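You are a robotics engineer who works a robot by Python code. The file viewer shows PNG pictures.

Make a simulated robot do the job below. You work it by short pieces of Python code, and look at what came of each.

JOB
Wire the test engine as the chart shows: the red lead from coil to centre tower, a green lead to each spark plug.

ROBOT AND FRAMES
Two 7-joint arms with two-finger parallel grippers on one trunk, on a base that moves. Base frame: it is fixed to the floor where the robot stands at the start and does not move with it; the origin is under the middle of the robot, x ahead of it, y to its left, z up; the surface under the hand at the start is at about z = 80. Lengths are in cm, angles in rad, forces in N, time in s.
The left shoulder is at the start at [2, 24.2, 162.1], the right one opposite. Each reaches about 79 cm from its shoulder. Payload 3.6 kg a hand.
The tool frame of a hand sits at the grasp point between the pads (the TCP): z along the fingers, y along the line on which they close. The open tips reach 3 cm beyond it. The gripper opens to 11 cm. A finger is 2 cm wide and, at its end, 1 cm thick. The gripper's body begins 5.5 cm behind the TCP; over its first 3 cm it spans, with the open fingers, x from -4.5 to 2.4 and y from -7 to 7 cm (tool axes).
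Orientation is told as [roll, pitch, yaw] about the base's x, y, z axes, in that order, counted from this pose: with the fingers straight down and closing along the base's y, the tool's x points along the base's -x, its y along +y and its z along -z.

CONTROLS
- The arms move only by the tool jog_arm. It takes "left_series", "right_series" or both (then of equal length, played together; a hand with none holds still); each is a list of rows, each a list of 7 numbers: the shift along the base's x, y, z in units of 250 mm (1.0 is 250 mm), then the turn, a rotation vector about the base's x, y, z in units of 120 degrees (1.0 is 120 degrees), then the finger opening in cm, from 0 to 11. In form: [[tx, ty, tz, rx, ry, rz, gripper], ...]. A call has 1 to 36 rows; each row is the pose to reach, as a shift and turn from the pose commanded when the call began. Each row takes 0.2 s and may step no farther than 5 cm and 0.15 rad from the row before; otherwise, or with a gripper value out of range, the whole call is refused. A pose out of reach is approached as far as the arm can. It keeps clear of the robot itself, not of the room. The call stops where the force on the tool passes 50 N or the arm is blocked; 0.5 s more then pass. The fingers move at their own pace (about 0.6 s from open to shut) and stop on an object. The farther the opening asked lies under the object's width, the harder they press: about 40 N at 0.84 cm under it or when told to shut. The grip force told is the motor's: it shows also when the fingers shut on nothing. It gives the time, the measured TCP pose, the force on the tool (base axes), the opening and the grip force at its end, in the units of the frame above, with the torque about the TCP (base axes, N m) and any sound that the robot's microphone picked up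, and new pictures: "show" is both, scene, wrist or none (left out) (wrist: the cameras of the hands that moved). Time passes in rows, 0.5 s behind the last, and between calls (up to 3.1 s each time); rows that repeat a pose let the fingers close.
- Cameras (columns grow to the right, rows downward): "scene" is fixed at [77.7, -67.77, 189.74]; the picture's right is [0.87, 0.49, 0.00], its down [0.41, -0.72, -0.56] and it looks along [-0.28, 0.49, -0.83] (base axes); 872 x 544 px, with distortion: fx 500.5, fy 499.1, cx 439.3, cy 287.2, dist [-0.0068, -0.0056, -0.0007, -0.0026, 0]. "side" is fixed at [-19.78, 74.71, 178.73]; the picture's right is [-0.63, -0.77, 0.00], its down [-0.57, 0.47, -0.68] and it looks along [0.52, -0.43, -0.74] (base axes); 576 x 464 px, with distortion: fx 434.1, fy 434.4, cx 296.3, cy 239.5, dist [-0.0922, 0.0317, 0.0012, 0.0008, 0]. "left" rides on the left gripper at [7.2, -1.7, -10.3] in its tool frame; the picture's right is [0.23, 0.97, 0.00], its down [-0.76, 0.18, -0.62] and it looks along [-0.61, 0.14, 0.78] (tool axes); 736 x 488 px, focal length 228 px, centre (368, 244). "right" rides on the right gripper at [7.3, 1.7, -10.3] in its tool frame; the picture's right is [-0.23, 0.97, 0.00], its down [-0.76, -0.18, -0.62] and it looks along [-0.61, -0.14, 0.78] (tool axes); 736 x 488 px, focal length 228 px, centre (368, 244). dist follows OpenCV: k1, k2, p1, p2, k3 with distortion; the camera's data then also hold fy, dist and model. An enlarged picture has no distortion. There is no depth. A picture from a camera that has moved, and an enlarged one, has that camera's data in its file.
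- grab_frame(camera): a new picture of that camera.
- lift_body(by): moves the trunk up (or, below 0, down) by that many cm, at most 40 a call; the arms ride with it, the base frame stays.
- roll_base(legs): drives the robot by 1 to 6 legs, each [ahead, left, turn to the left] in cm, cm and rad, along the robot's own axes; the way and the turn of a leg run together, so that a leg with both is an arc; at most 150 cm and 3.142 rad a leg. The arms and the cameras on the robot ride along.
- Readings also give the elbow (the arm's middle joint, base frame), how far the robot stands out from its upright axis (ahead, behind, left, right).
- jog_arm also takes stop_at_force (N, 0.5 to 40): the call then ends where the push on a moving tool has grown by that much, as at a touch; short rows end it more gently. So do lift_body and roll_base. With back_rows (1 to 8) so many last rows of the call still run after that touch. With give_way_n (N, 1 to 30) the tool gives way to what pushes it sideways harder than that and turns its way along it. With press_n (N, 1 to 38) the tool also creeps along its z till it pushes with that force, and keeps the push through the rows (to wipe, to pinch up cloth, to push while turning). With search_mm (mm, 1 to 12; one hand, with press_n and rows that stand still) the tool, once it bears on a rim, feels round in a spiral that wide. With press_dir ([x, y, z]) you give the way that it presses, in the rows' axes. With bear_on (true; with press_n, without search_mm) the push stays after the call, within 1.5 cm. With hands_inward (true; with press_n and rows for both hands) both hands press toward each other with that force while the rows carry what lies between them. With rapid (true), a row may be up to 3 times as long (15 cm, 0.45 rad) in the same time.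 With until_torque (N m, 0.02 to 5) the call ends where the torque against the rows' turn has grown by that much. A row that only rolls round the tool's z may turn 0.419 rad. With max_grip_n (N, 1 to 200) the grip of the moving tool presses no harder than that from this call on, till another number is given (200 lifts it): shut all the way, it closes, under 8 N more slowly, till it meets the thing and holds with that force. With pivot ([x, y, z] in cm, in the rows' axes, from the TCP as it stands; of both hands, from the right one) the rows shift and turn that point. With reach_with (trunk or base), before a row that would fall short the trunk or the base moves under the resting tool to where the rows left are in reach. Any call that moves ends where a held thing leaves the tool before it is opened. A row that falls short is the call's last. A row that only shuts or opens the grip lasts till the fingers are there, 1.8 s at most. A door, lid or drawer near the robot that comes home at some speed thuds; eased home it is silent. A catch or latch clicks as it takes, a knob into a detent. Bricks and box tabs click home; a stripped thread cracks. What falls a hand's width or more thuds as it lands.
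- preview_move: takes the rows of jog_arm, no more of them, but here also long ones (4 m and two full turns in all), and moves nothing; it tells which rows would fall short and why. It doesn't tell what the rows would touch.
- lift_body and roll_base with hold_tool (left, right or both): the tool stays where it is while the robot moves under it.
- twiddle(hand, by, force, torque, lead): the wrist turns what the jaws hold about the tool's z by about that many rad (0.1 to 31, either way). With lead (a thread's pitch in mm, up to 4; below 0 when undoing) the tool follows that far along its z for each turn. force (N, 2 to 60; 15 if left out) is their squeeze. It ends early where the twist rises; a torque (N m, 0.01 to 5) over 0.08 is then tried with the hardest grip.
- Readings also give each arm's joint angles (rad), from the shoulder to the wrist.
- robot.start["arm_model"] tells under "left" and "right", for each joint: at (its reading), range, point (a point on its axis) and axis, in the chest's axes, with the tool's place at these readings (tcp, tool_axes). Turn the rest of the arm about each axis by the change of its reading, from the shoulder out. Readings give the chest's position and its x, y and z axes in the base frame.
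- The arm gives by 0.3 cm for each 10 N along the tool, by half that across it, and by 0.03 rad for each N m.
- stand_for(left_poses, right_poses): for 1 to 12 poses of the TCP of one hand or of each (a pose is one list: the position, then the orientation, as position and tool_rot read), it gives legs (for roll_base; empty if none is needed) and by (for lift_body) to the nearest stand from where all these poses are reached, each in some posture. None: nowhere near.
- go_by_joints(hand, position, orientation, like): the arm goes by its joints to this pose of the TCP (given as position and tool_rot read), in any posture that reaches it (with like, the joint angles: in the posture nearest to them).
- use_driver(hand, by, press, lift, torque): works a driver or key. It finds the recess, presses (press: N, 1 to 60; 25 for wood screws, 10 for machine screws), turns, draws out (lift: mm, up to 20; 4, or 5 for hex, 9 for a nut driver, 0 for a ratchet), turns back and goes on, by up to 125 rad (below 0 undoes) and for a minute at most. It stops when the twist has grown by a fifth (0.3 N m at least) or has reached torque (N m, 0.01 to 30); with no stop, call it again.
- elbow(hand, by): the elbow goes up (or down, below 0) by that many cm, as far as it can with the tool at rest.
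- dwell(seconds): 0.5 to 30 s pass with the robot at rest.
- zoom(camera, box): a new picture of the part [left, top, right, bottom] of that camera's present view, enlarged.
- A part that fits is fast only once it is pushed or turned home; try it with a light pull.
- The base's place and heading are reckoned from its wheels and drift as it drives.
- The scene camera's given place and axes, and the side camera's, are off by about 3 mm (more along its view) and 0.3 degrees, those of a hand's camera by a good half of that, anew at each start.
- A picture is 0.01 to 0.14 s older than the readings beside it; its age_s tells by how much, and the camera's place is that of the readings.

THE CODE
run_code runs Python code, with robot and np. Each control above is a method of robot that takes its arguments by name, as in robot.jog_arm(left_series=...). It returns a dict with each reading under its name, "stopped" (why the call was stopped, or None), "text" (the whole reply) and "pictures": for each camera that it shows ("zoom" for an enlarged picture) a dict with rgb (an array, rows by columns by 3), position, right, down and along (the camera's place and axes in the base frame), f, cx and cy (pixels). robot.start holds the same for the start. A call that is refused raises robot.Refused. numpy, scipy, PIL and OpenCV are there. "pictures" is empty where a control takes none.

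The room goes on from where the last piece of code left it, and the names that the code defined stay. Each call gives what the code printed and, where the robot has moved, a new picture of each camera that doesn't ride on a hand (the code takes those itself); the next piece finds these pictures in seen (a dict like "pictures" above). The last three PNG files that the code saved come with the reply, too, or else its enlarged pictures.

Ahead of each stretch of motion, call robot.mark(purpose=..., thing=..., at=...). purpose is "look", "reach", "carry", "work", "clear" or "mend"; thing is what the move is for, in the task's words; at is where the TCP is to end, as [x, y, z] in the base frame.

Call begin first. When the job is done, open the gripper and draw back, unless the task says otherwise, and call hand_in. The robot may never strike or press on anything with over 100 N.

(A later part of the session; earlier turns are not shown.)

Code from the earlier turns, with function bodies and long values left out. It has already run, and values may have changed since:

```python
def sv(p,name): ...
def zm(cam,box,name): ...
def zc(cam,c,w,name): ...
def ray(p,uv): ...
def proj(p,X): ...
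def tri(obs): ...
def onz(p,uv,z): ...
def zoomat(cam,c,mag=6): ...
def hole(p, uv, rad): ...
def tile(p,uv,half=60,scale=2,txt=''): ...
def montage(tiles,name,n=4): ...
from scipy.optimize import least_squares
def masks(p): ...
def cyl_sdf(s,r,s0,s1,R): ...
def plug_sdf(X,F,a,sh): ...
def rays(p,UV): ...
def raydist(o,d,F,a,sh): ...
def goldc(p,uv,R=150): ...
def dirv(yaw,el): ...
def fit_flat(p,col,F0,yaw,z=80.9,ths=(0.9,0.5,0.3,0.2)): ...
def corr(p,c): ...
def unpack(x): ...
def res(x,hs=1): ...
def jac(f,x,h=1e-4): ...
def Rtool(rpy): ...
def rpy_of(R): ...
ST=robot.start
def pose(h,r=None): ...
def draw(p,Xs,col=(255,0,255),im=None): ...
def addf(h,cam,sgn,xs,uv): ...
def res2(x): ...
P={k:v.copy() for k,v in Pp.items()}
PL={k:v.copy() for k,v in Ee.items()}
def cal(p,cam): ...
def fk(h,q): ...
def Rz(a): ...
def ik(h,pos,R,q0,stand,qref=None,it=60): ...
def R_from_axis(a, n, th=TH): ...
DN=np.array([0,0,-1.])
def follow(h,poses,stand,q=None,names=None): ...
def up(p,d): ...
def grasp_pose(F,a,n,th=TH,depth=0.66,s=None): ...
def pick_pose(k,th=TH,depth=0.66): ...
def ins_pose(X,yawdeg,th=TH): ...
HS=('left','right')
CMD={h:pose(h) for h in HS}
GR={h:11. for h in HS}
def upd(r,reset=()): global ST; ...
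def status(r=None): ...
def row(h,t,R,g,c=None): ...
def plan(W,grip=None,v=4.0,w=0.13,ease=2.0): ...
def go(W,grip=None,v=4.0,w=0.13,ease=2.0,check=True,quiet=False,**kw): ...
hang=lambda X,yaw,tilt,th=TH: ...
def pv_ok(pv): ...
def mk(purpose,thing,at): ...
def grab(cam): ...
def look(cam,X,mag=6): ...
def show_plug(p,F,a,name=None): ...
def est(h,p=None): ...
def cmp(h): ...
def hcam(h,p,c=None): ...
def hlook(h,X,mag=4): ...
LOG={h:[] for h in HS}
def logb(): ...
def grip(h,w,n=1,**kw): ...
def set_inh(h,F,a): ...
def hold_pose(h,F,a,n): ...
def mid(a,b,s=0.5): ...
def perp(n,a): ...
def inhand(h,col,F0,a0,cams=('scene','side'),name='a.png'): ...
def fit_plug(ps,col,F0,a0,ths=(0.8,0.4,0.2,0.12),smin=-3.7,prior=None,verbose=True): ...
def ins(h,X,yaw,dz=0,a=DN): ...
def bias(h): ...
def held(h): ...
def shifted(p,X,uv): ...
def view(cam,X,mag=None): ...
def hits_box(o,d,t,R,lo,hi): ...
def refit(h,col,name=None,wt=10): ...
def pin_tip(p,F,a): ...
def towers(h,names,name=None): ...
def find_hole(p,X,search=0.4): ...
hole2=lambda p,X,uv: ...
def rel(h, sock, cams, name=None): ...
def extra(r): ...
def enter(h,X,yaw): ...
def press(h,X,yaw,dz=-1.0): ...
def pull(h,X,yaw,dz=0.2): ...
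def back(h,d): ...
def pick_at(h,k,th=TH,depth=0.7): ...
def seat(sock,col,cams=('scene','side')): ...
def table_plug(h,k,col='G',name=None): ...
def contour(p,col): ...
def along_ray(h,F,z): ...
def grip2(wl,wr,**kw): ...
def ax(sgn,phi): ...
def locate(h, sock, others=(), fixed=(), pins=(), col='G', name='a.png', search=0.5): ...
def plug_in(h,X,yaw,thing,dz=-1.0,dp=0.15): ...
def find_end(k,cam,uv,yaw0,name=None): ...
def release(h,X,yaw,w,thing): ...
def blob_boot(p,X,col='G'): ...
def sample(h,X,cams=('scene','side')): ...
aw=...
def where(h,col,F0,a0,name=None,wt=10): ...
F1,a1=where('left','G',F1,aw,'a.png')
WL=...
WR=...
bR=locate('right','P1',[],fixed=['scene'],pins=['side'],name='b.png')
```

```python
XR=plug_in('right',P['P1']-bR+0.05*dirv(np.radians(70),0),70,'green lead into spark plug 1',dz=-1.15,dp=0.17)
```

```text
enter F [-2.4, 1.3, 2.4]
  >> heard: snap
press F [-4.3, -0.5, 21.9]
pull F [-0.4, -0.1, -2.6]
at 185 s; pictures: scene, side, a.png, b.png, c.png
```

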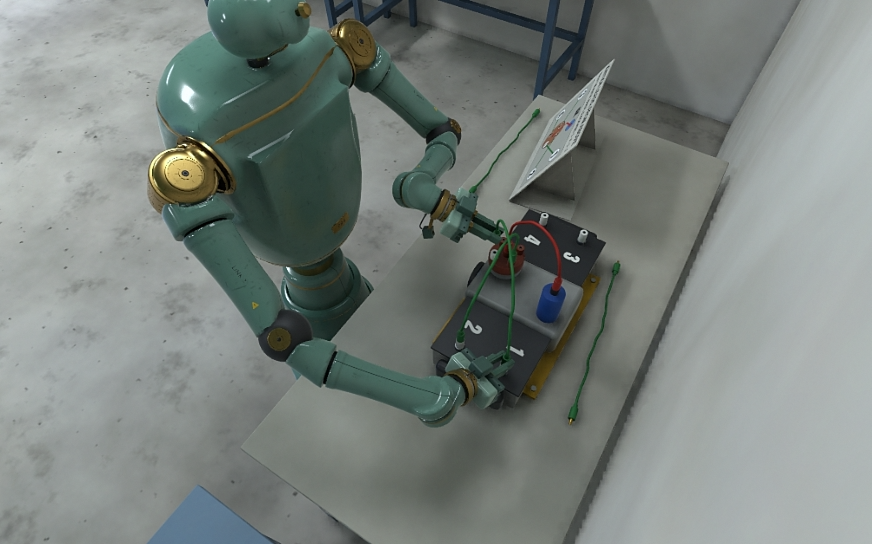

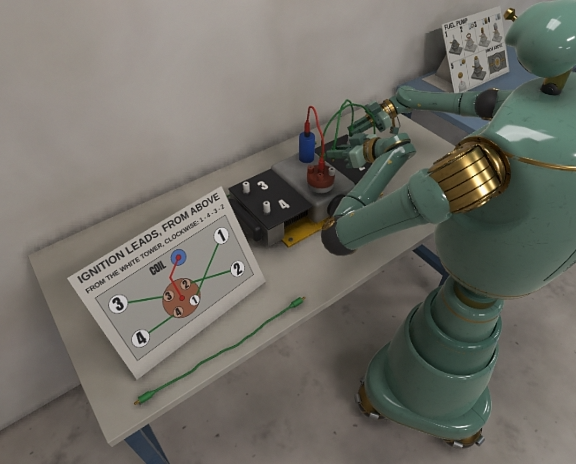

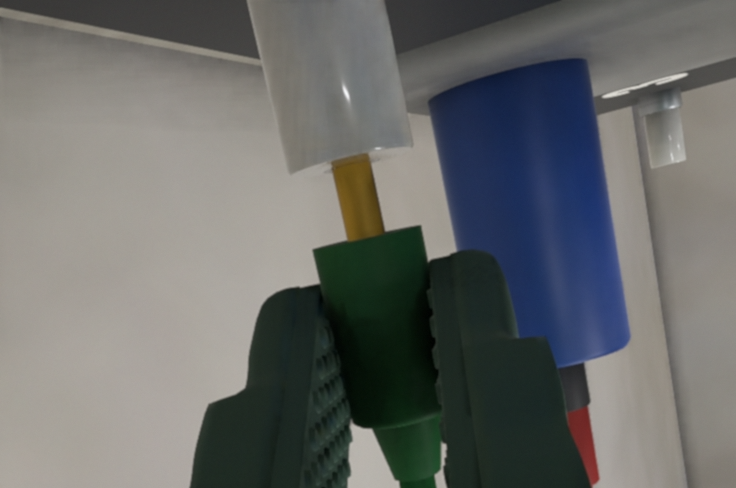

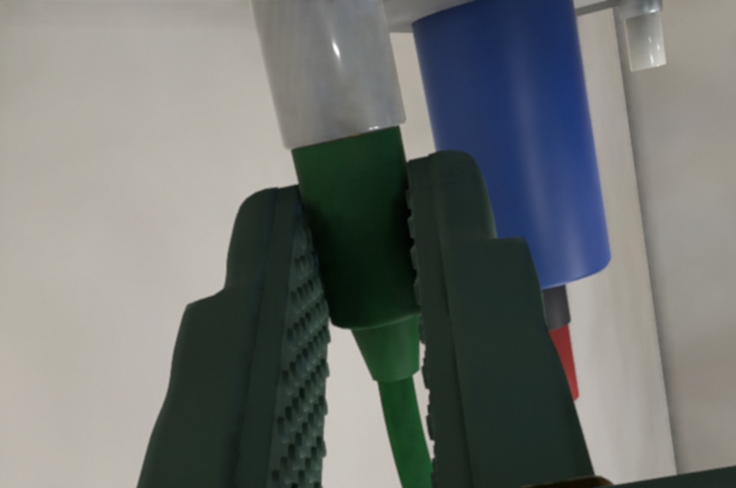

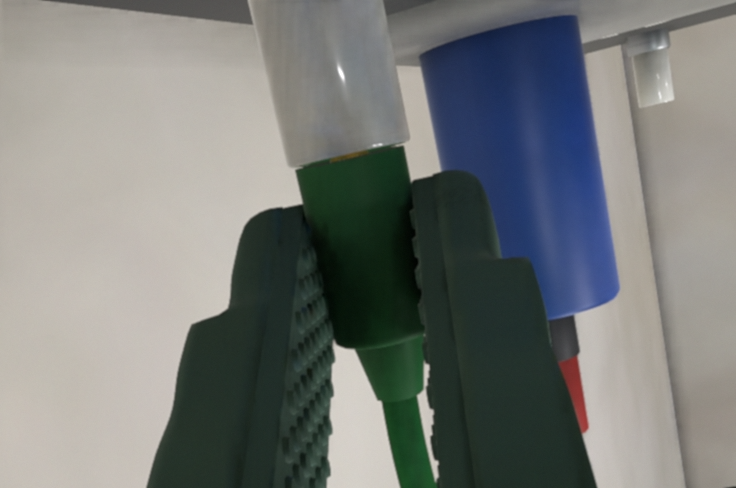

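```python
def reseat_release(h,X,yaw,w,thing,dz=-0.75):
    mk('work',thing,ins(h,X,yaw,0)[0])
    zs=[-0.15,-0.5,dz,dz,-0.4,-0.12];r=robot.jog_arm(**{h+'_series':[row(h,*ins(h,X,yaw,z),0) for z in zs]});upd(r);CMD[h]=ins(h,X,yaw,zs[-1]);print('reseat',r['stopped'],ST[h+'_force']);assert not r['stopped']
    g=CMD[h];mk('clear',thing,g[0]);r=robot.jog_arm(**{h+'_series':[row(h,*g,w)]});upd(r);GR[h]=w
reseat_release('right',XR,70,2.8,'green lead in spark plug 1')
pP1=hlook('right',XR+[0,0,1],4)
bL=locate('left','T1',['T4','P4'],pins=['side'],name='a.png',search=0.4)
XL=plug_in('left',P['T1']-bL+0.05*dirv(np.radians(15),0),15,'green lead into white tower',dz=-0.95,dp=0.12)
sv(pP1,'a.png')
```

```text
reseat None [-1.1, -1.6, 2.0]
left b [-0.278 -0.212 -0.17 ] sd [0.045 0.026 0.025] b0 [-0.143 -0.165 -0.253] rot [ 0.001 -0.002 -0.007] res [0.825 1.844 0.424 0.208 0.566 0.787] tip-sock [-0.079 -0.012  3.105]
enter F [-0.1, 0.5, 3.5]
  >> heard: snap
press F [-1.6, 0.6, 22.7]
pull F [-1.6, -0.4, -4.9]
at 193 s; pictures: scene, side, b.png, c.png, a.png
```

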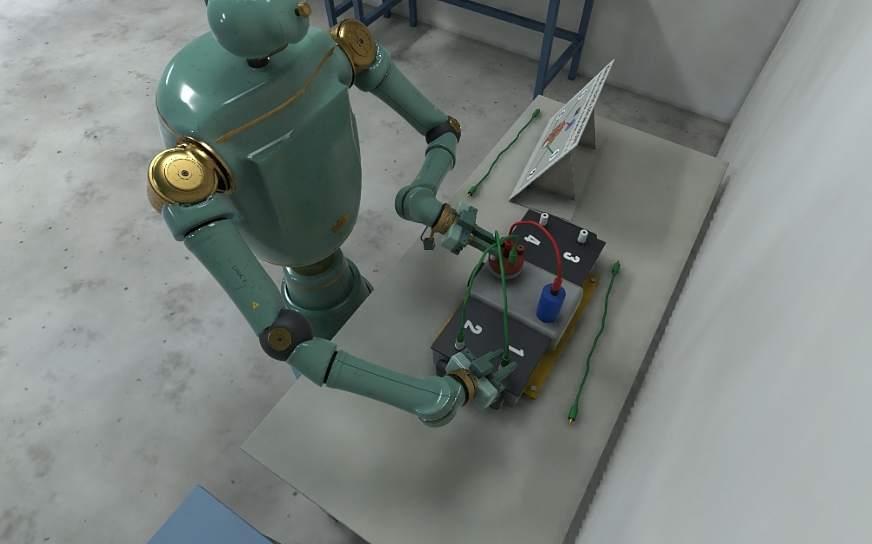

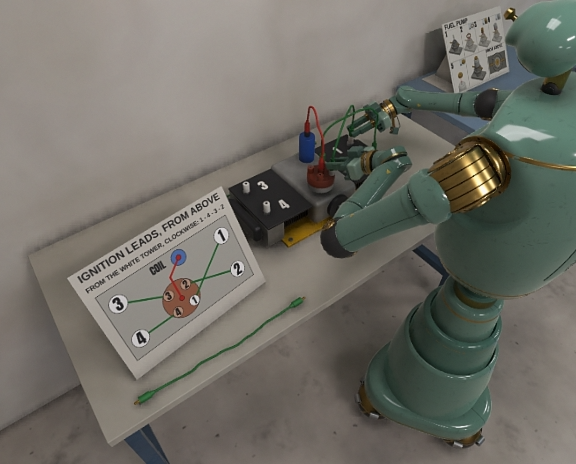

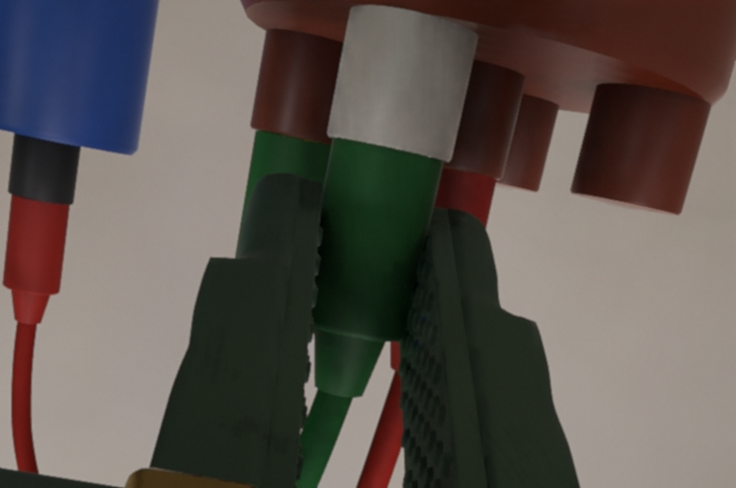

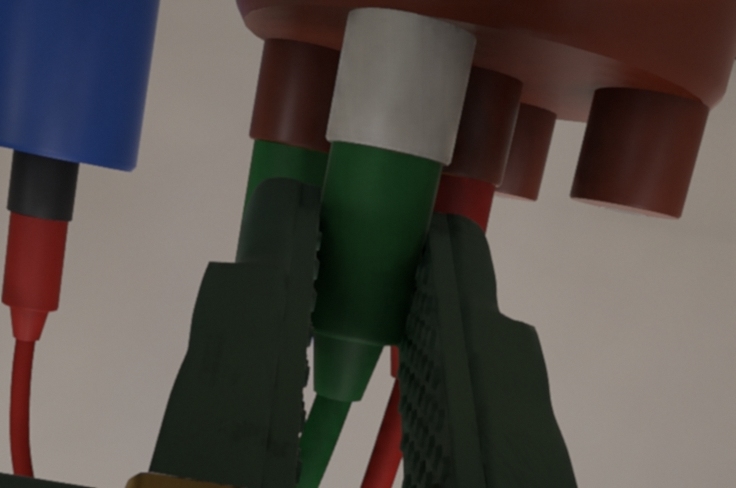

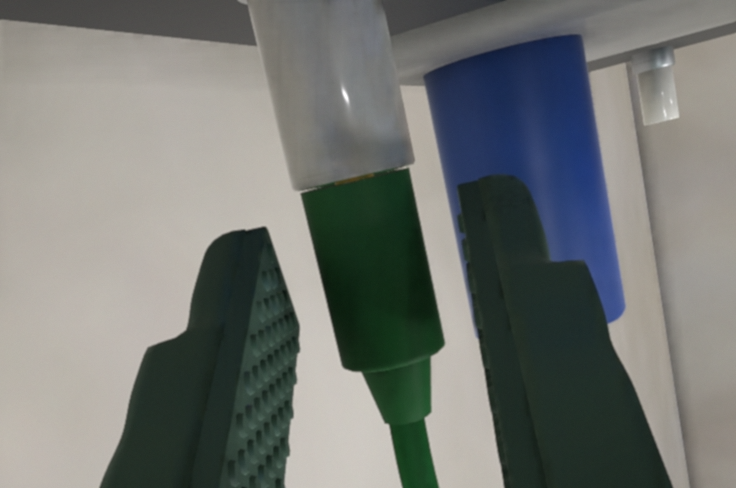

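```python
release('left',XL,15,2.4,'green lead in white tower')
bl=back('left',4);br=back('right',5)
Rl=R_from_axis(DN,dirv(np.radians(15),0),np.radians(50))
WL=[bl,(np.array([47,11,108.]),R_from_axis(DN,dirv(np.radians(10),0),np.radians(58))),(np.array([54,22,111.]),Rl),(np.array([69,25,110.]),R_from_axis(DN,dirv(np.radians(10),0),np.radians(45)))]
Rr=R_from_axis(DN,dirv(np.radians(20),0))
WR=[br,(br[0]+[-3,-6,3],R_from_axis(DN,dirv(np.radians(55),0))),(np.array([54,-36,107.]),R_from_axis(DN,dirv(np.radians(35),0))),(np.array([45,-33,108.]),Rr)]
mk('reach','green lead for spark plug 3',pick_at('left','Ca')[0])
go({'left':WL,'right':WR},v=3.2,ease=3);logb()
montage(seat('T1','G')+seat('P1','G')+seat('T2','G')+seat('P2','G'),'a.png')
sv(robot.zoom(camera='side',box=[300,200,576,464])['pictures']['zoom'],'b.png')
draw(cal(grab('scene'),'scene'),[np.array([3+r_*np.cos(a),-11+r_*np.sin(a),z]) for r_,z in((9.5,76),(12,52),(14.5,36)) for a in np.linspace(0,6.28,30)]).save('c.png')
```

```text
release None [0.0, -0.2, -0.4] 2.43
rows 18
t 197.4 stopped None
  left [68.86, 24.8, 109.76] [-0.002, -0.782, 0.169] F [-0.1, -0.2, 0.1] w 2.43 0.0 q [ 1.06  0.74 -0.79  1.42  1.03 -1.41  1.05] elb [29.45, 32.62, 117.14] err [-0.14 -0.2  -0.24]
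  right [45.05, -32.96, 107.97] [-0.004, -0.962, 0.357] F [0.2, -0.2, 0.6] w 2.83 0.1 q [ 0.86  1.25 -1.18  2.48  0.63 -1.13  1.43] elb [17.44, -64.01, 120.91] err [ 0.05  0.04 -0.03]
T1 gap [np.float64(-0.12), np.float64(-0.04)]
P1 gap [np.float64(0.02), np.float64(0.0)]
T2 gap [np.float64(-0.02), np.float64(-0.08)]
P2 gap [np.float64(-0.14), np.float64(-0.1)]
at 197 s; pictures: scene, side, a.png, b.png, c.png
```

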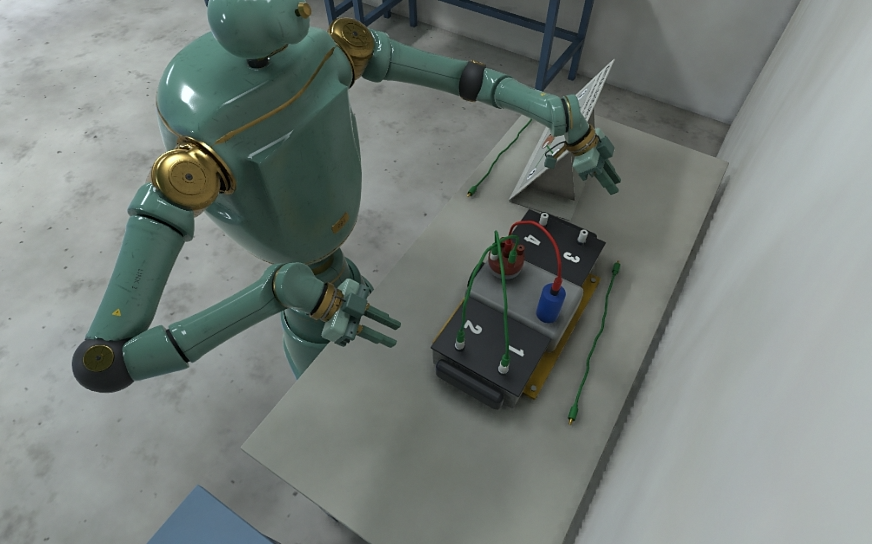

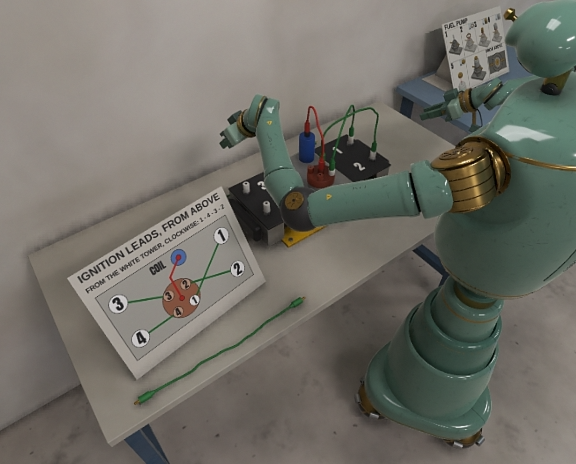

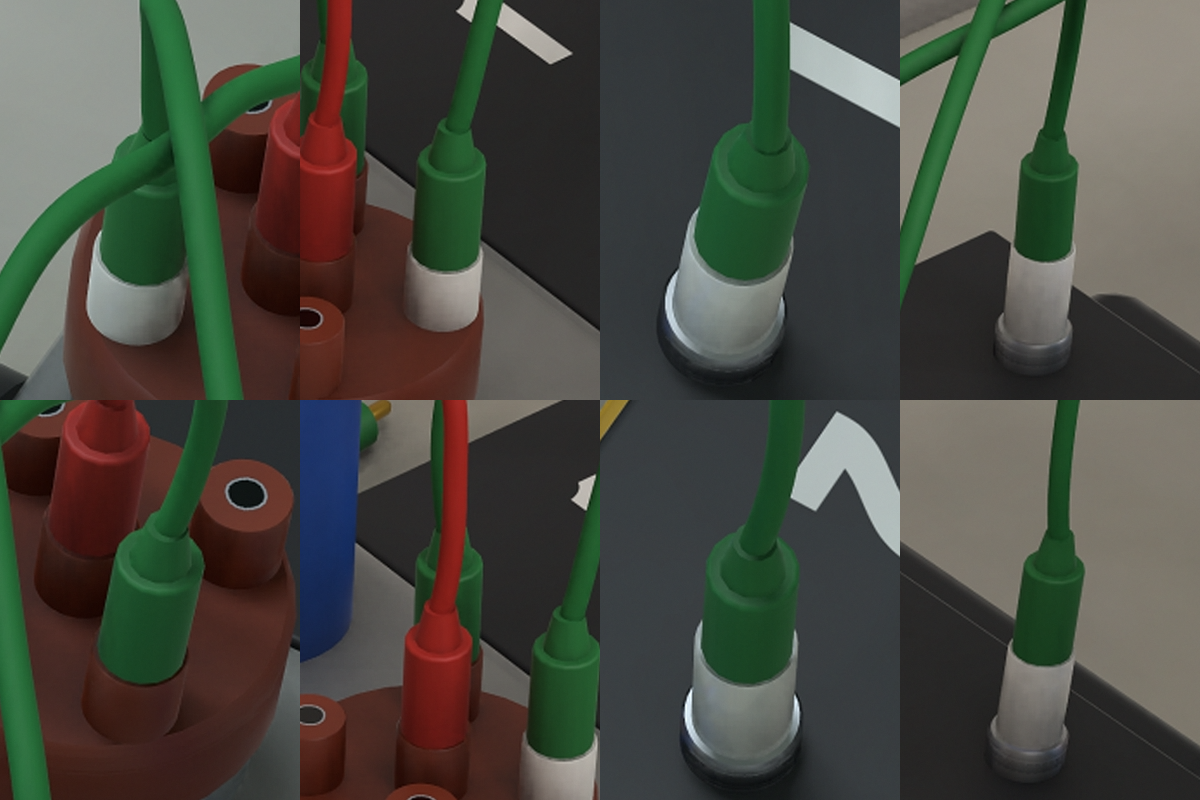

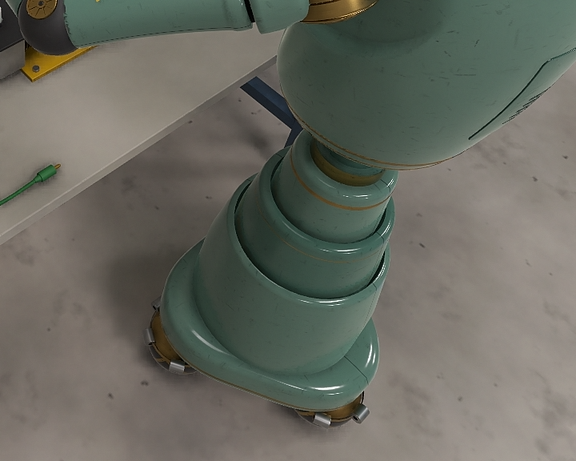

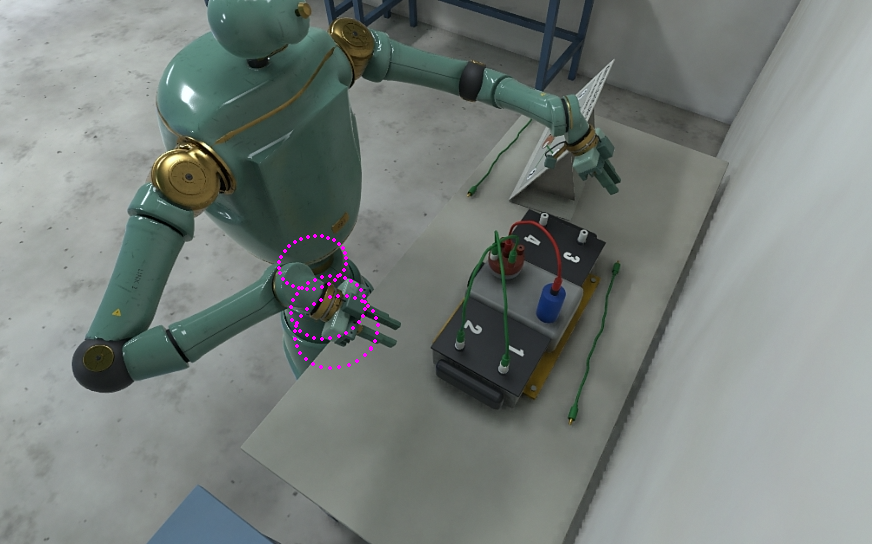

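```python
def leg_to(x,y,hd):
    x0,y0,h0=ST['robot x, y, heading'];d=Rz(-h0)[:2,:2]@np.array([x-x0,y-y0]);th=hd-h0
    V=np.eye(2) if abs(th)<1e-3 else np.array([[np.sin(th),-(1-np.cos(th))],[1-np.cos(th),np.sin(th)]])/th
    return [float(v) for v in np.r_[np.linalg.solve(V,d),th]]
def rebase():
    for h in HS:
        a,b=pose(h),est(h);CMD[h]=mid(a,b);LOG[h].clear()
    logb()
leg=leg_to(11,3,-np.pi/4);print(leg)
r=robot.roll_base(legs=[leg],hold_tool='left');upd(r);rebase();status();extra(r);print(r['robot x, y, heading'],r['chest position'])
```

```text
[2.1580267038967684, 16.470387303900203, -0.7873981633974483]
t 204.2 stopped None
  left [69.17, 23.94, 109.76] [0.005, -0.786, 0.146] F [-0.2, -0.7, -0.2] w 2.43 0.1 q [ 0.61  2.18 -1.22  2.46  0.77 -1.11  2.36] elb [46.05, 40.47, 143.03] err [-0.08 -0.06 -0.07]
  right [24.5, -42.47, 107.9] [-0.001, -0.962, -0.456] F [-0.2, 0.2, -0.8] w 2.83 0.2 q [ 0.86  1.25 -1.18  2.48  0.62 -1.14  1.44] elb [-17.15, -43.92, 121.03] err [ 0.04 -0.01  0.05]
[11.02, 2.58, -0.801] [12.91, 1.04, 129.13]
at 204 s; pictures: scene, side
```

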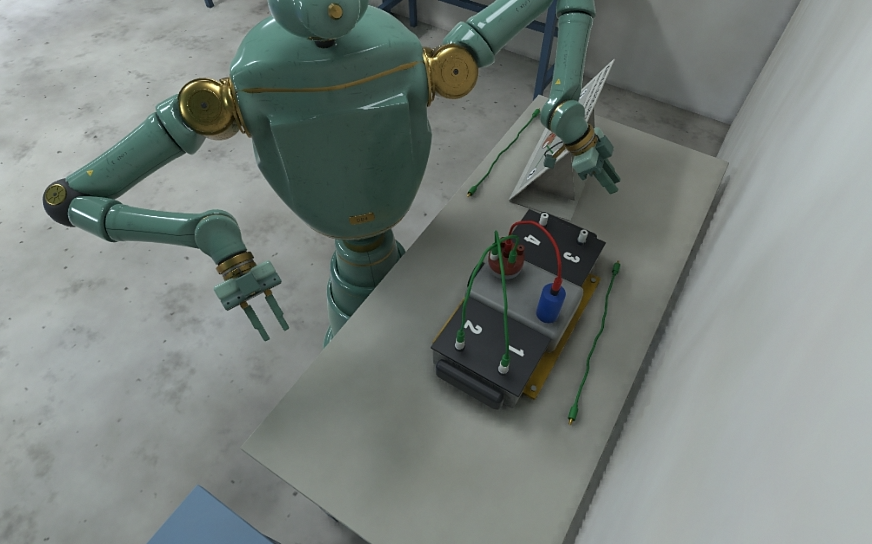

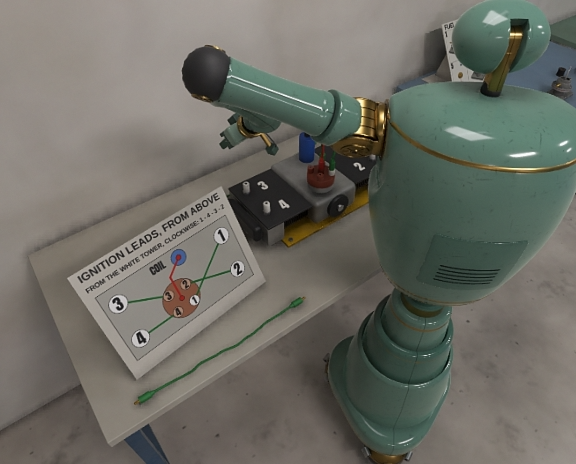

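```python
p=hcam('left',grab('left'));draw(p,[P[k] for k in P]+[PL['Ca'][:3]]).save('a.png')
def register(obs,search=1.2,name='b.png',guess=(0,0,0)):
    # obs: (hand, socket); find the planar move of the stored world that fits the hand cameras
    ob=[];tl=[];c0=P['TC'].copy()
    T=lambda x,X:Rz(x[2])@(X-c0)+c0+[x[0],x[1],0]
    for h,k in obs:
        X=T(guess,P[k])-bias(h);p=hlook(h,X,6);uv,s=find_hole(p,X,search);o,d=ray(p,uv);ob.append((o+bias(h),d,P[k]));tl.append(tile(p,uv,80,2,'%s %s %.2f'%(h,k,s)))
    f=lambda x:np.concatenate([np.cross(T(x,X)+[0,0,x[3]]-o,d)/0.04 for o,d,X in ob]+[[x[3]/0.1,x[2]/0.05]])
    so=least_squares(f,np.r_[guess,0]);print(so.x,'sd',np.sqrt(np.diag(np.linalg.inv(so.jac.T@so.jac))),'res',np.linalg.norm(so.fun[:-2].reshape(-1,3),axis=1));montage(tl,name);return so.x
xr=register([('left','P3')])
e=PL['Ca'];a0=dirv(e[3],0);p=hlook('left',e[:3]-1.2*a0,6);x,U,er=fit_flat(p,'G',e[:3]+[0.3,-1,0],e[3],80.8);print(x,er,e);show_plug(p,np.r_[x[:2],80.8],dirv(x[2],0),'c.png')
```

```text
[-0.957  0.257 -0.     0.   ] sd [0.931 0.665 0.05  0.1  ] res [0.]
[78.614 26.86   2.036] 0.08710310748112184 [78.832 27.34  80.801  1.682  0.006]
at 204 s; pictures: a.png, b.png, c.png
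```

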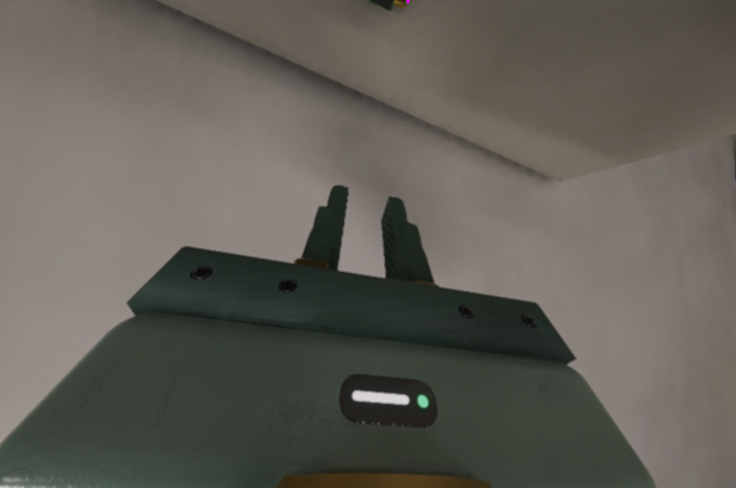

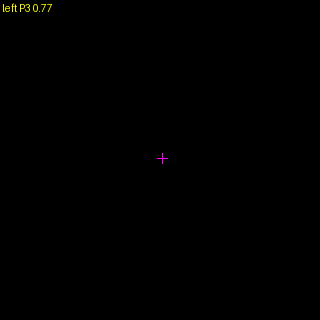

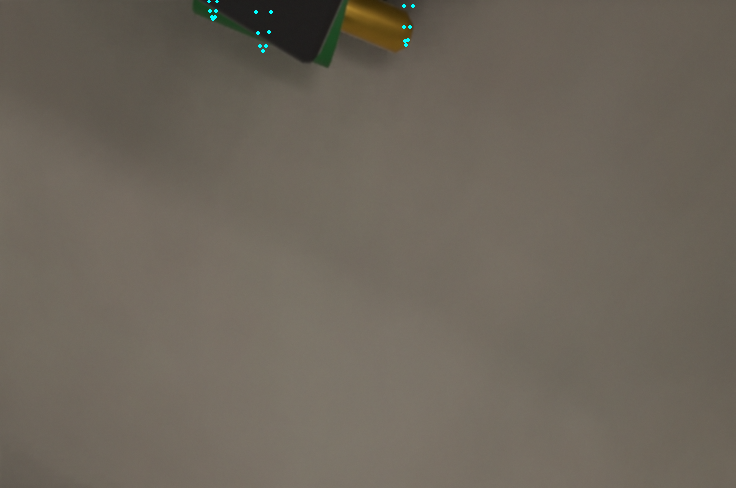

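```python
p1=look('scene',[74,25,88],8);sv(p1,'a.png')
t,R=CMD['right'];p2=look('scene',t-6*R[:,2],6);sv(p2,'b.png')
pl_=hcam('left',grab('left'),(np.zeros(3),np.eye(3)))
for uv in((185,247),(538,302),(128,304),(575,358),(135,315),(568,363)):
    o,d=ray(pl_,uv);print(uv,o+d*(-5.5-o[2])/d[2],o+d*(2.4-o[0])/d[0])
print(onz(p1,(436,272),89))
```

```text
(185, 247) [ 2.219 -5.518 -5.5  ] [ 2.4   -5.374 -5.673]
(538, 302) [ 2.321  5.598 -5.5  ] [ 2.4    5.484 -5.577]
(128, 304) [-1.019 -8.116 -5.5  ] [ 2.4   -5.389 -7.494]
(575, 358) [-0.858 10.037 -5.5  ] [ 2.4    5.401 -7.438]
(135, 315) [-1.695 -8.139 -5.5  ] [ 2.4   -5.109 -7.708]
(568, 363) [-1.358 10.112 -5.5  ] [ 2.4    5.042 -7.605]
[74.042 24.163 89.   ]
at 204 s; pictures: a.png, b.png
```

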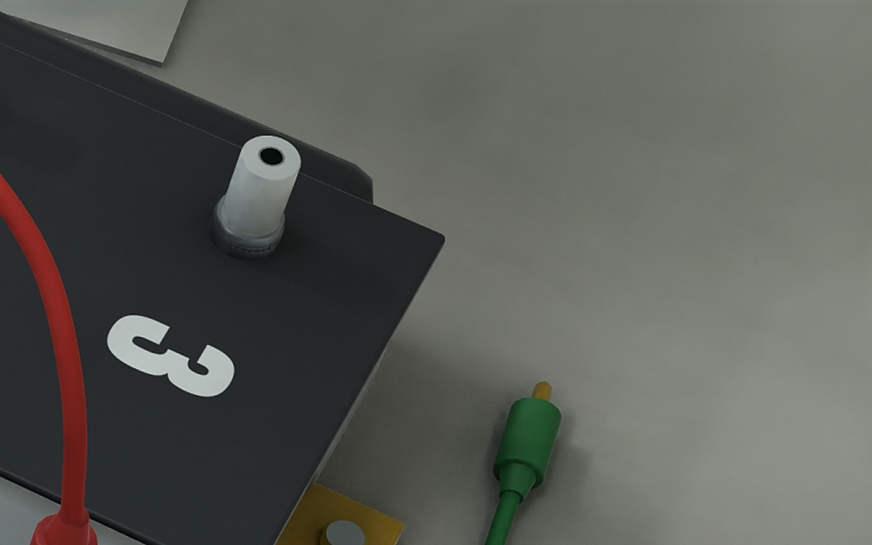

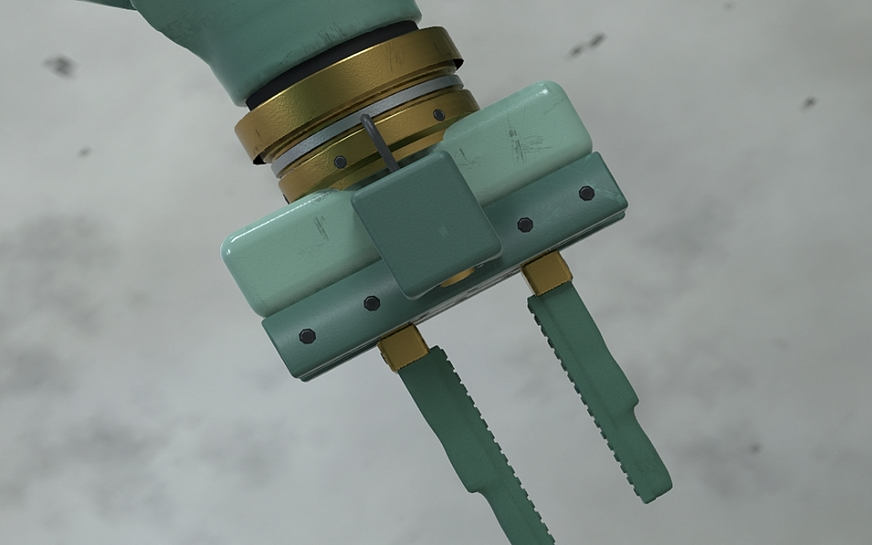

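```python
e=PL['Ca'];a0=dirv(e[3],0);nC=perp([-np.sin(np.radians(3.5)),0,-1],a0)
g=grasp_pose(e[:3]+[1,-1,0],a0,nC,depth=0.62);hv=up(g,[0,0,8])
print(robot.preview_move(**plan({'left':[hv,up(g,[0.7,0,0])]}))['text'])
mk('reach','green lead for spark plug 3',g[0])
go({'left':[up(mid(CMD['left'],hv),[1.5,0,2]),hv]},{'left':3.4});logb()
p=hlook('left',e[:3]-1.2*a0,3);draw(p,[e[:3],[73.6,25.5,89],P['P3']]).save('a.png')
```

```text
every row is in reach
rows 18
t 208.7 stopped None
  left [80.18, 23.58, 91.2] [-0.069, 0.438, -1.491] F [0.3, 0.1, -0.7] w 3.45 0.0 q [ 0.51  1.1  -0.52  1.09  1.6  -2.06 -0.18] elb [57.29, 29.04, 116.11] err [-0.09 -0.2  -0.12]
  right [24.66, -42.46, 108.0] [-0.003, -0.96, -0.451] F [0.3, -0.4, 0.1] w 2.83 0.0 q [ 0.86  1.25 -1.18  2.48  0.62 -1.14  1.44] elb [-17.15, -43.92, 121.03] err [0.2  0.   0.15]
at 209 s; pictures: scene, side, a.png
```

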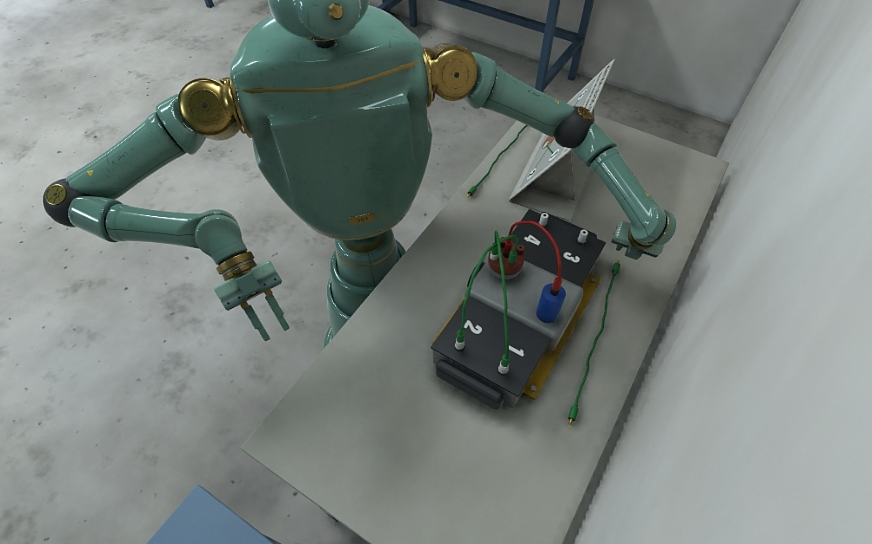

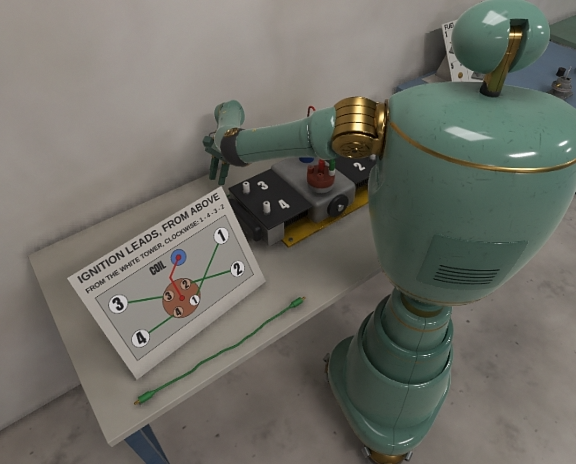

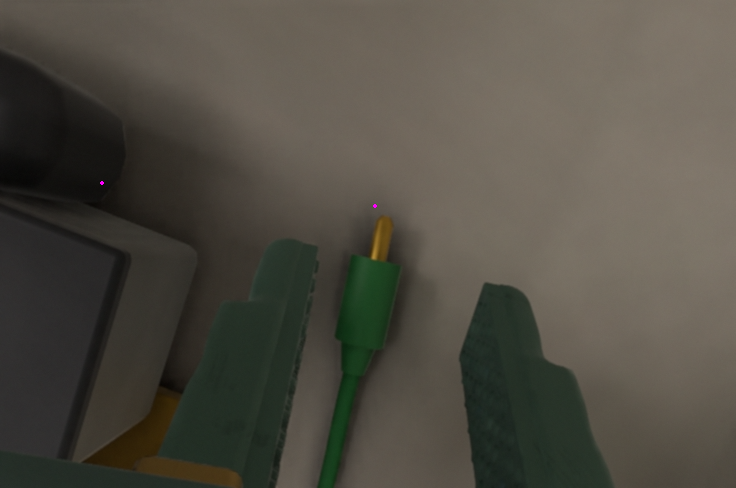

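```python
Xg=onz(p,(376,261),80.8);PL['Cx']=np.r_[Xg+bias('left'),e[3]-0.02,0]
FL,aL=table_plug('left','Cx',name='a.png')
c1=onz(p,(130,252),89);c2=onz(p,(72,458),89);print(c1,c2,bias('left'))
FL=along_ray('left',FL,(FL[2]+80.8-bias('left')[2])/2)
nC=perp([-np.sin(np.radians(3.5)),0,-1],aL);g=grasp_pose(FL+[0.4,0,0],aL,nC,depth=0.63)
for x_,z_ in((2.4,-5.5),(-2.4,-5.5),(0,-5.5),(-2.4,-7.5)):
    for y_ in(-5.5,5.5):
        Y=g[0]+g[1]@np.array([x_,y_,z_])
        if Y[0]<79:print(Y,'clear',Y[0]-np.interp(Y[1],[c2[1],c1[1]],[c2[0],c1[0]]))
```

```text
fit n [182] med 0.003
left Cx [79.381 25.754 80.638] [-0.089  0.996  0.001] d [ 0.003  0.039 -0.162]
[74.434 24.348 89.   ] [74.234 19.598 89.   ] [-0.061 -0.11  -0.065]
[75.07  22.581 89.58 ] clear 0.7101457996493252
[75.333 18.237 87.555] clear 1.099406626982102
[75.202 20.409 88.568] clear 0.9334953958595378
[75.518 17.405 89.365] clear 1.2840064232507444
at 209 s; pictures: a.png
```

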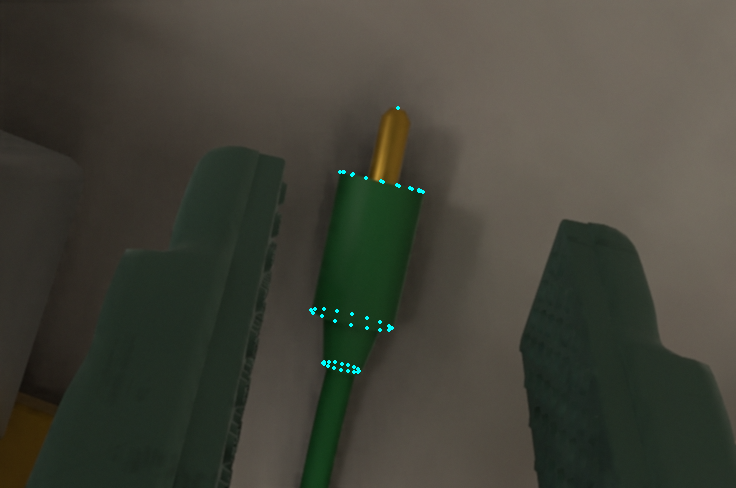

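```python
mk('reach','green lead for spark plug 3',g[0])
r=go({'left':[g]},v=1.5,stop_at_force=6);logb()
assert not r['stopped'] and ST['left_force'][2]<5
F1,a1=where('left','G',FL,aL)
grip('left',0,max_grip_n=6)
F1,a1=where('left','G',FL+[0.4,0,0],aL,'a.png')
```

```text
rows 8
t 212.4 stopped None
  left [80.07, 23.17, 83.14] [-0.068, 0.438, -1.506] F [-0.1, 0.2, 3.5] w 3.44 0.0 q [ 0.58  0.9  -0.58  0.76  1.34 -1.79 -0.42] elb [57.25, 24.19, 112.39] err [-0.09 -0.01 -0.12]
  right [24.53, -42.56, 107.75] [-0.005, -0.963, -0.454] F [0.2, -0.2, -0.4] w 2.83 0.0 q [ 0.86  1.25 -1.18  2.48  0.62 -1.14  1.44] elb [-17.15, -43.92, 121.03] err [ 0.07 -0.1  -0.1 ]
  fit n [175] med 0.005
212.4 [79.206 25.729 80.532] [-0.085  0.996 -0.001] depth 0.38 s -2.26 lat -0.57
t 214.5 stopped None
  left [80.09, 23.13, 83.09] [-0.067, 0.437, -1.512] F [0.7, -0.4, 0.9] w 1.61 8.0 q [ 0.58  0.91 -0.58  0.78  1.34 -1.78 -0.42] elb [57.11, 24.39, 112.07] err [-0.07 -0.05 -0.17]
  right [24.62, -42.43, 107.92] [-0.005, -0.963, -0.454] F [0.2, 0.2, -0.1] w 2.83 0.0 q [ 0.86  1.25 -1.18  2.48  0.62 -1.14  1.44] elb [-17.15, -43.92, 121.03] err [0.16 0.03 0.07]
  fit n [151] med 0.003
214.5 [79.795 25.834 80.644] [-0.082  0.997 -0.002] depth 0.53 s -2.31 lat 0.02
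at 215 s; pictures: scene, side, a.png
```

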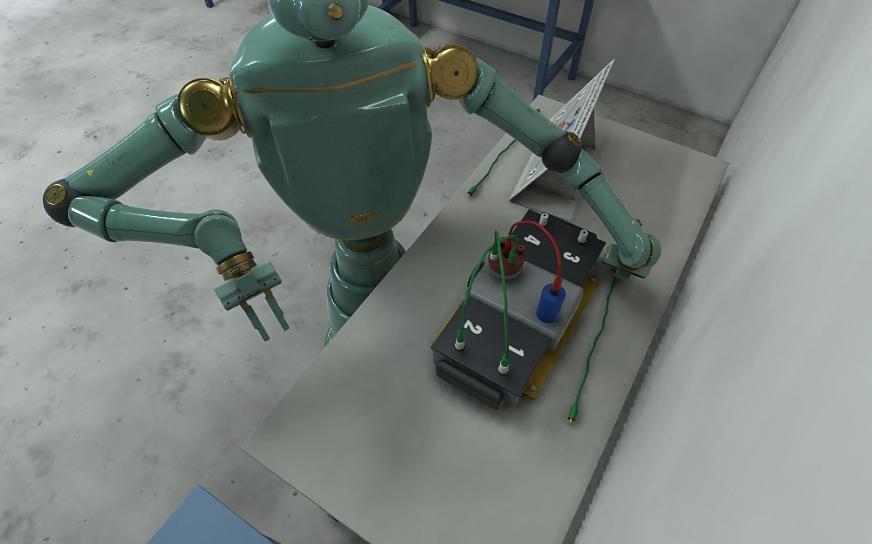

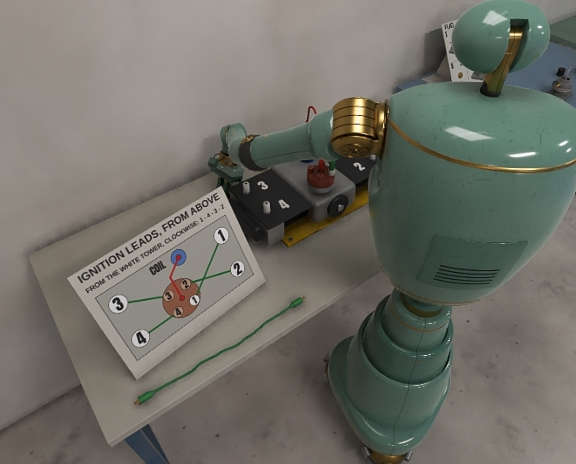

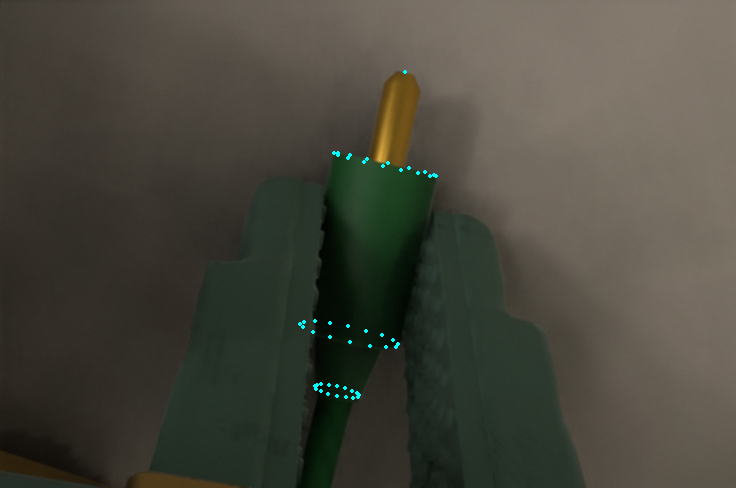

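```python
set_inh('left',F1,a1)
WL=[up(CMD['left'],[0.8,0,11]),hold_pose('left',[82.5,25,111],[-0.05,1,0.1],[0.7,0,-0.7]),hold_pose('left',[82.5,25,126],[0,1,0.1],[1,0,-0.3]),hold_pose('left',[79,28,138],[0,1,0],[1,0,-0.1]),hold_pose('left',[72,31,141],[0.05,1,0],[1,0,-0.05])]
mk('carry','green lead for spark plug 3',WL[-1][0])
go({'left':WL},v=2.6,ease=4,max_grip_n=200);logb()
```

```text
in hand left (array([1.315, 0.028, 3.501]), array([0.906, 0.007, 0.424])) 64.91247964993421
rows 30
t 220.9 stopped None
  left [69.37, 28.35, 140.98] [1.522, 0.015, -1.177] F [-0.2, 0.3, -0.7] w 1.49 40.2 q [ 1.2   2.35 -0.75  2.51  1.19 -1.8   0.52] elb [36.47, 45.43, 139.6] err [ 0.11 -0.11 -0.13]
  right [24.63, -42.39, 107.93] [-0.003, -0.961, -0.452] F [0.0, -0.7, 0.4] w 2.83 0.1 q [ 0.86  1.25 -1.18  2.48  0.62 -1.14  1.44] elb [-17.15, -43.92, 121.03] err [0.17 0.07 0.08]
at 222 s; pictures: scene, side
```

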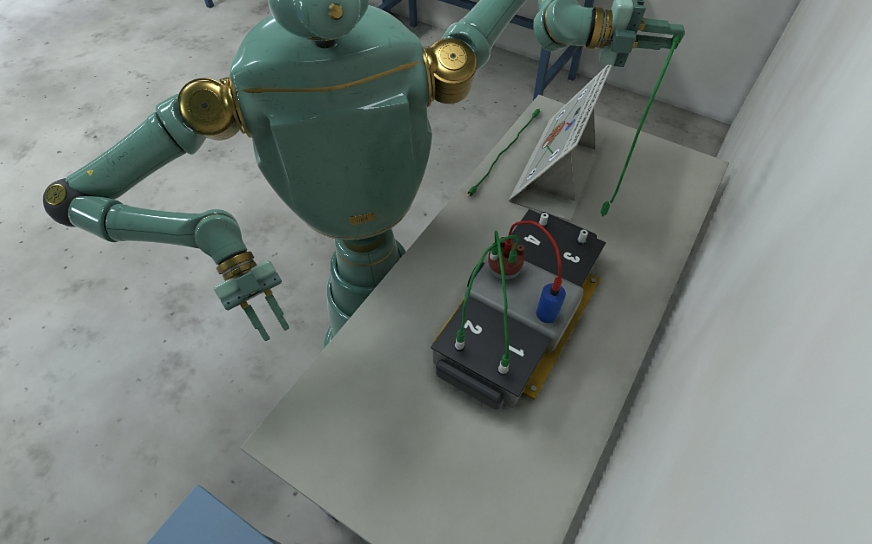

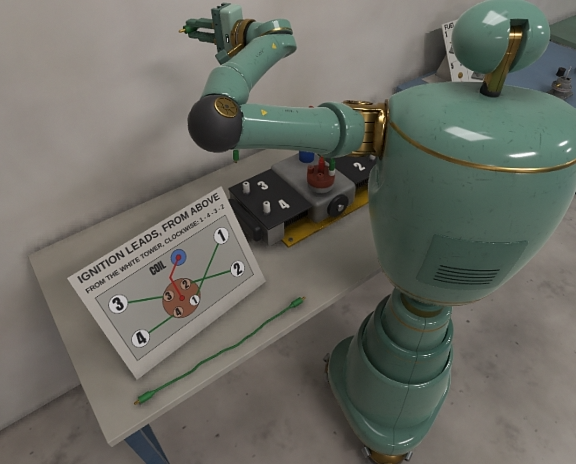

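```python
leg=leg_to(3.3,28,0);print(leg)
r=robot.roll_base(legs=[leg],hold_tool='left');upd(r);rebase();status();extra(r);print(r['robot x, y, heading'],r['chest position'])
p=hcam('right',grab('right'));draw(p,[P[k] for k in P]).save('a.png')
```

```text
[-17.48346434162518, 20.954255979807265, 0.801]
t 227.7 stopped None
  left [69.12, 28.67, 140.93] [1.522, 0.014, -1.178] F [-0.6, 0.4, -0.1] w 1.49 40.0 q [ 0.77  2.04 -0.3   2.48  1.37 -2.16  0.77] elb [43.15, 48.9, 141.05] err [-0.07  0.15 -0.09]
  right [30.25, -36.39, 107.88] [-0.003, -0.962, -0.329] F [0.0, 0.5, 0.2] w 2.83 0.0 q [ 0.86  1.25 -1.18  2.48  0.62 -1.14  1.44] elb [-10.9, -42.94, 120.65] err [ 0.02 -0.05  0.04]
  >> cut short: leg 1
[11.57, 7.18, -0.68] [13.31, 5.46, 129.17]
at 230 s; pictures: scene, side, a.png
```

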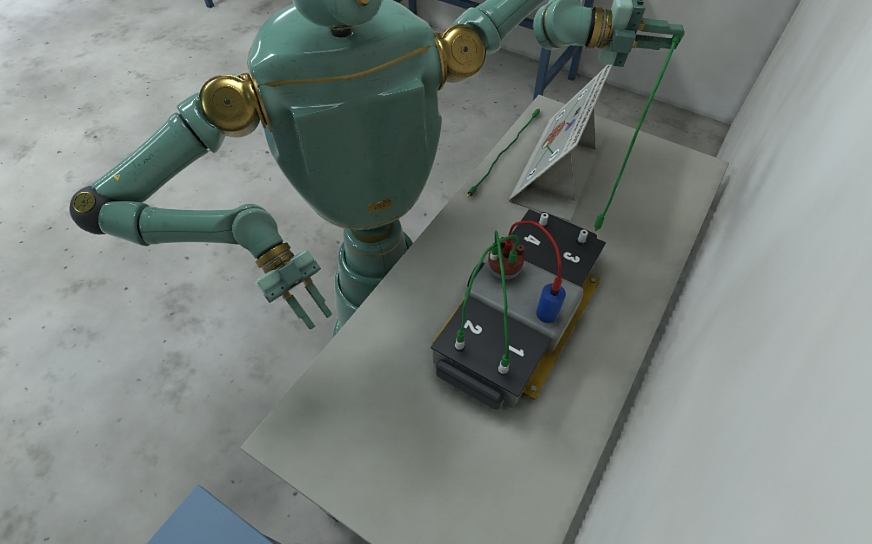

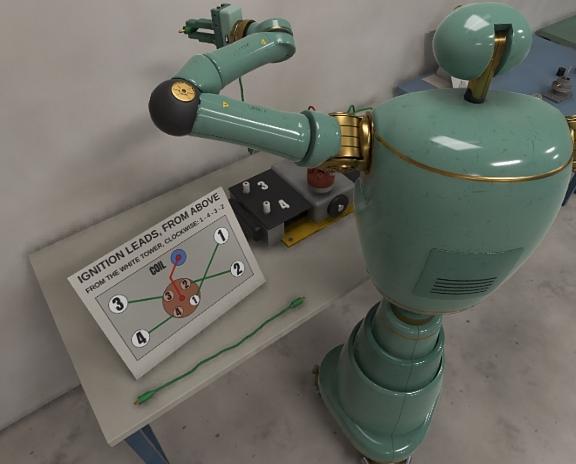

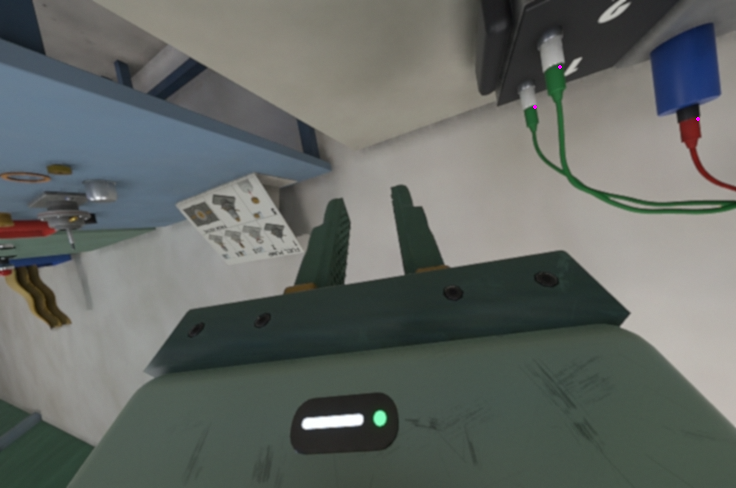

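```python
print(r['text'][-700:])
leg=leg_to(3.3,28,0);print(leg)
r=robot.roll_base(legs=[leg],hold_tool='left');upd(r);rebase();status();extra(r);print(r['robot x, y, heading'],r['chest position'])
p=hcam('right',grab('right'));draw(p,[P[k] for k in P]).save('a.png')
```

```text
49
left_gripper_force: 40.0
left_joint angles: [0.766, 2.042, -0.305, 2.478, 1.368, -2.159, 0.771]
left_elbow: [43.15, 48.9, 141.05]
right_position: [30.25, -36.39, 107.88]
right_tool_rot: [-0.003, -0.962, -0.329]
right_force: [0.0, 0.5, 0.2]
right_torque: [0.0, 0.0, -0.03]
right_grip_width: 2.83
right_gripper_force: 0.0
right_joint angles: [0.86, 1.246, -1.176, 2.478, 0.621, -1.14, 1.44]
right_elbow: [-10.9, -42.94, 120.65]
trunk travel left (down, up): [-40.4, 35.9]
robot x, y, heading: [11.57, 7.18, -0.68]
stands out: [45.6, 30.8, 60.2, 59.4]
chest position: [13.31, 5.46, 129.17]
chest axes: [[0.7754, -0.6276, -0.0704], [0.6292, 0.7773, 0.0002], [0.0546, -0.0444, 0.9975]]
cut short: leg 1
[-15.027646090310721, 17.199684353115984, 0.68]
t 237.6 stopped None
  left [69.18, 29.32, 140.87] [1.52, 0.014, -1.175] F [0.7, -0.1, -0.1] w 1.49 39.8 q [-0.43  2.56  0.69  2.06  1.51 -2.03  1.09] elb [41.77, 47.48, 152.11] err [-0.    0.1  -0.11]
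  right [40.73, -18.14, 107.81] [-0.004, -0.963, -0.016] F [-0.2, 0.2, -0.1] w 2.83 0.1 q [ 0.86  1.25 -1.18  2.48  0.62 -1.14  1.44] elb [3.7, -37.05, 120.76] err [0.08 0.09 0.01]
  >> cut short: leg 1
[9.43, 17.19, -0.37] [11.73, 16.35, 129.18]
at 240 s; pictures: scene, side, a.png
```

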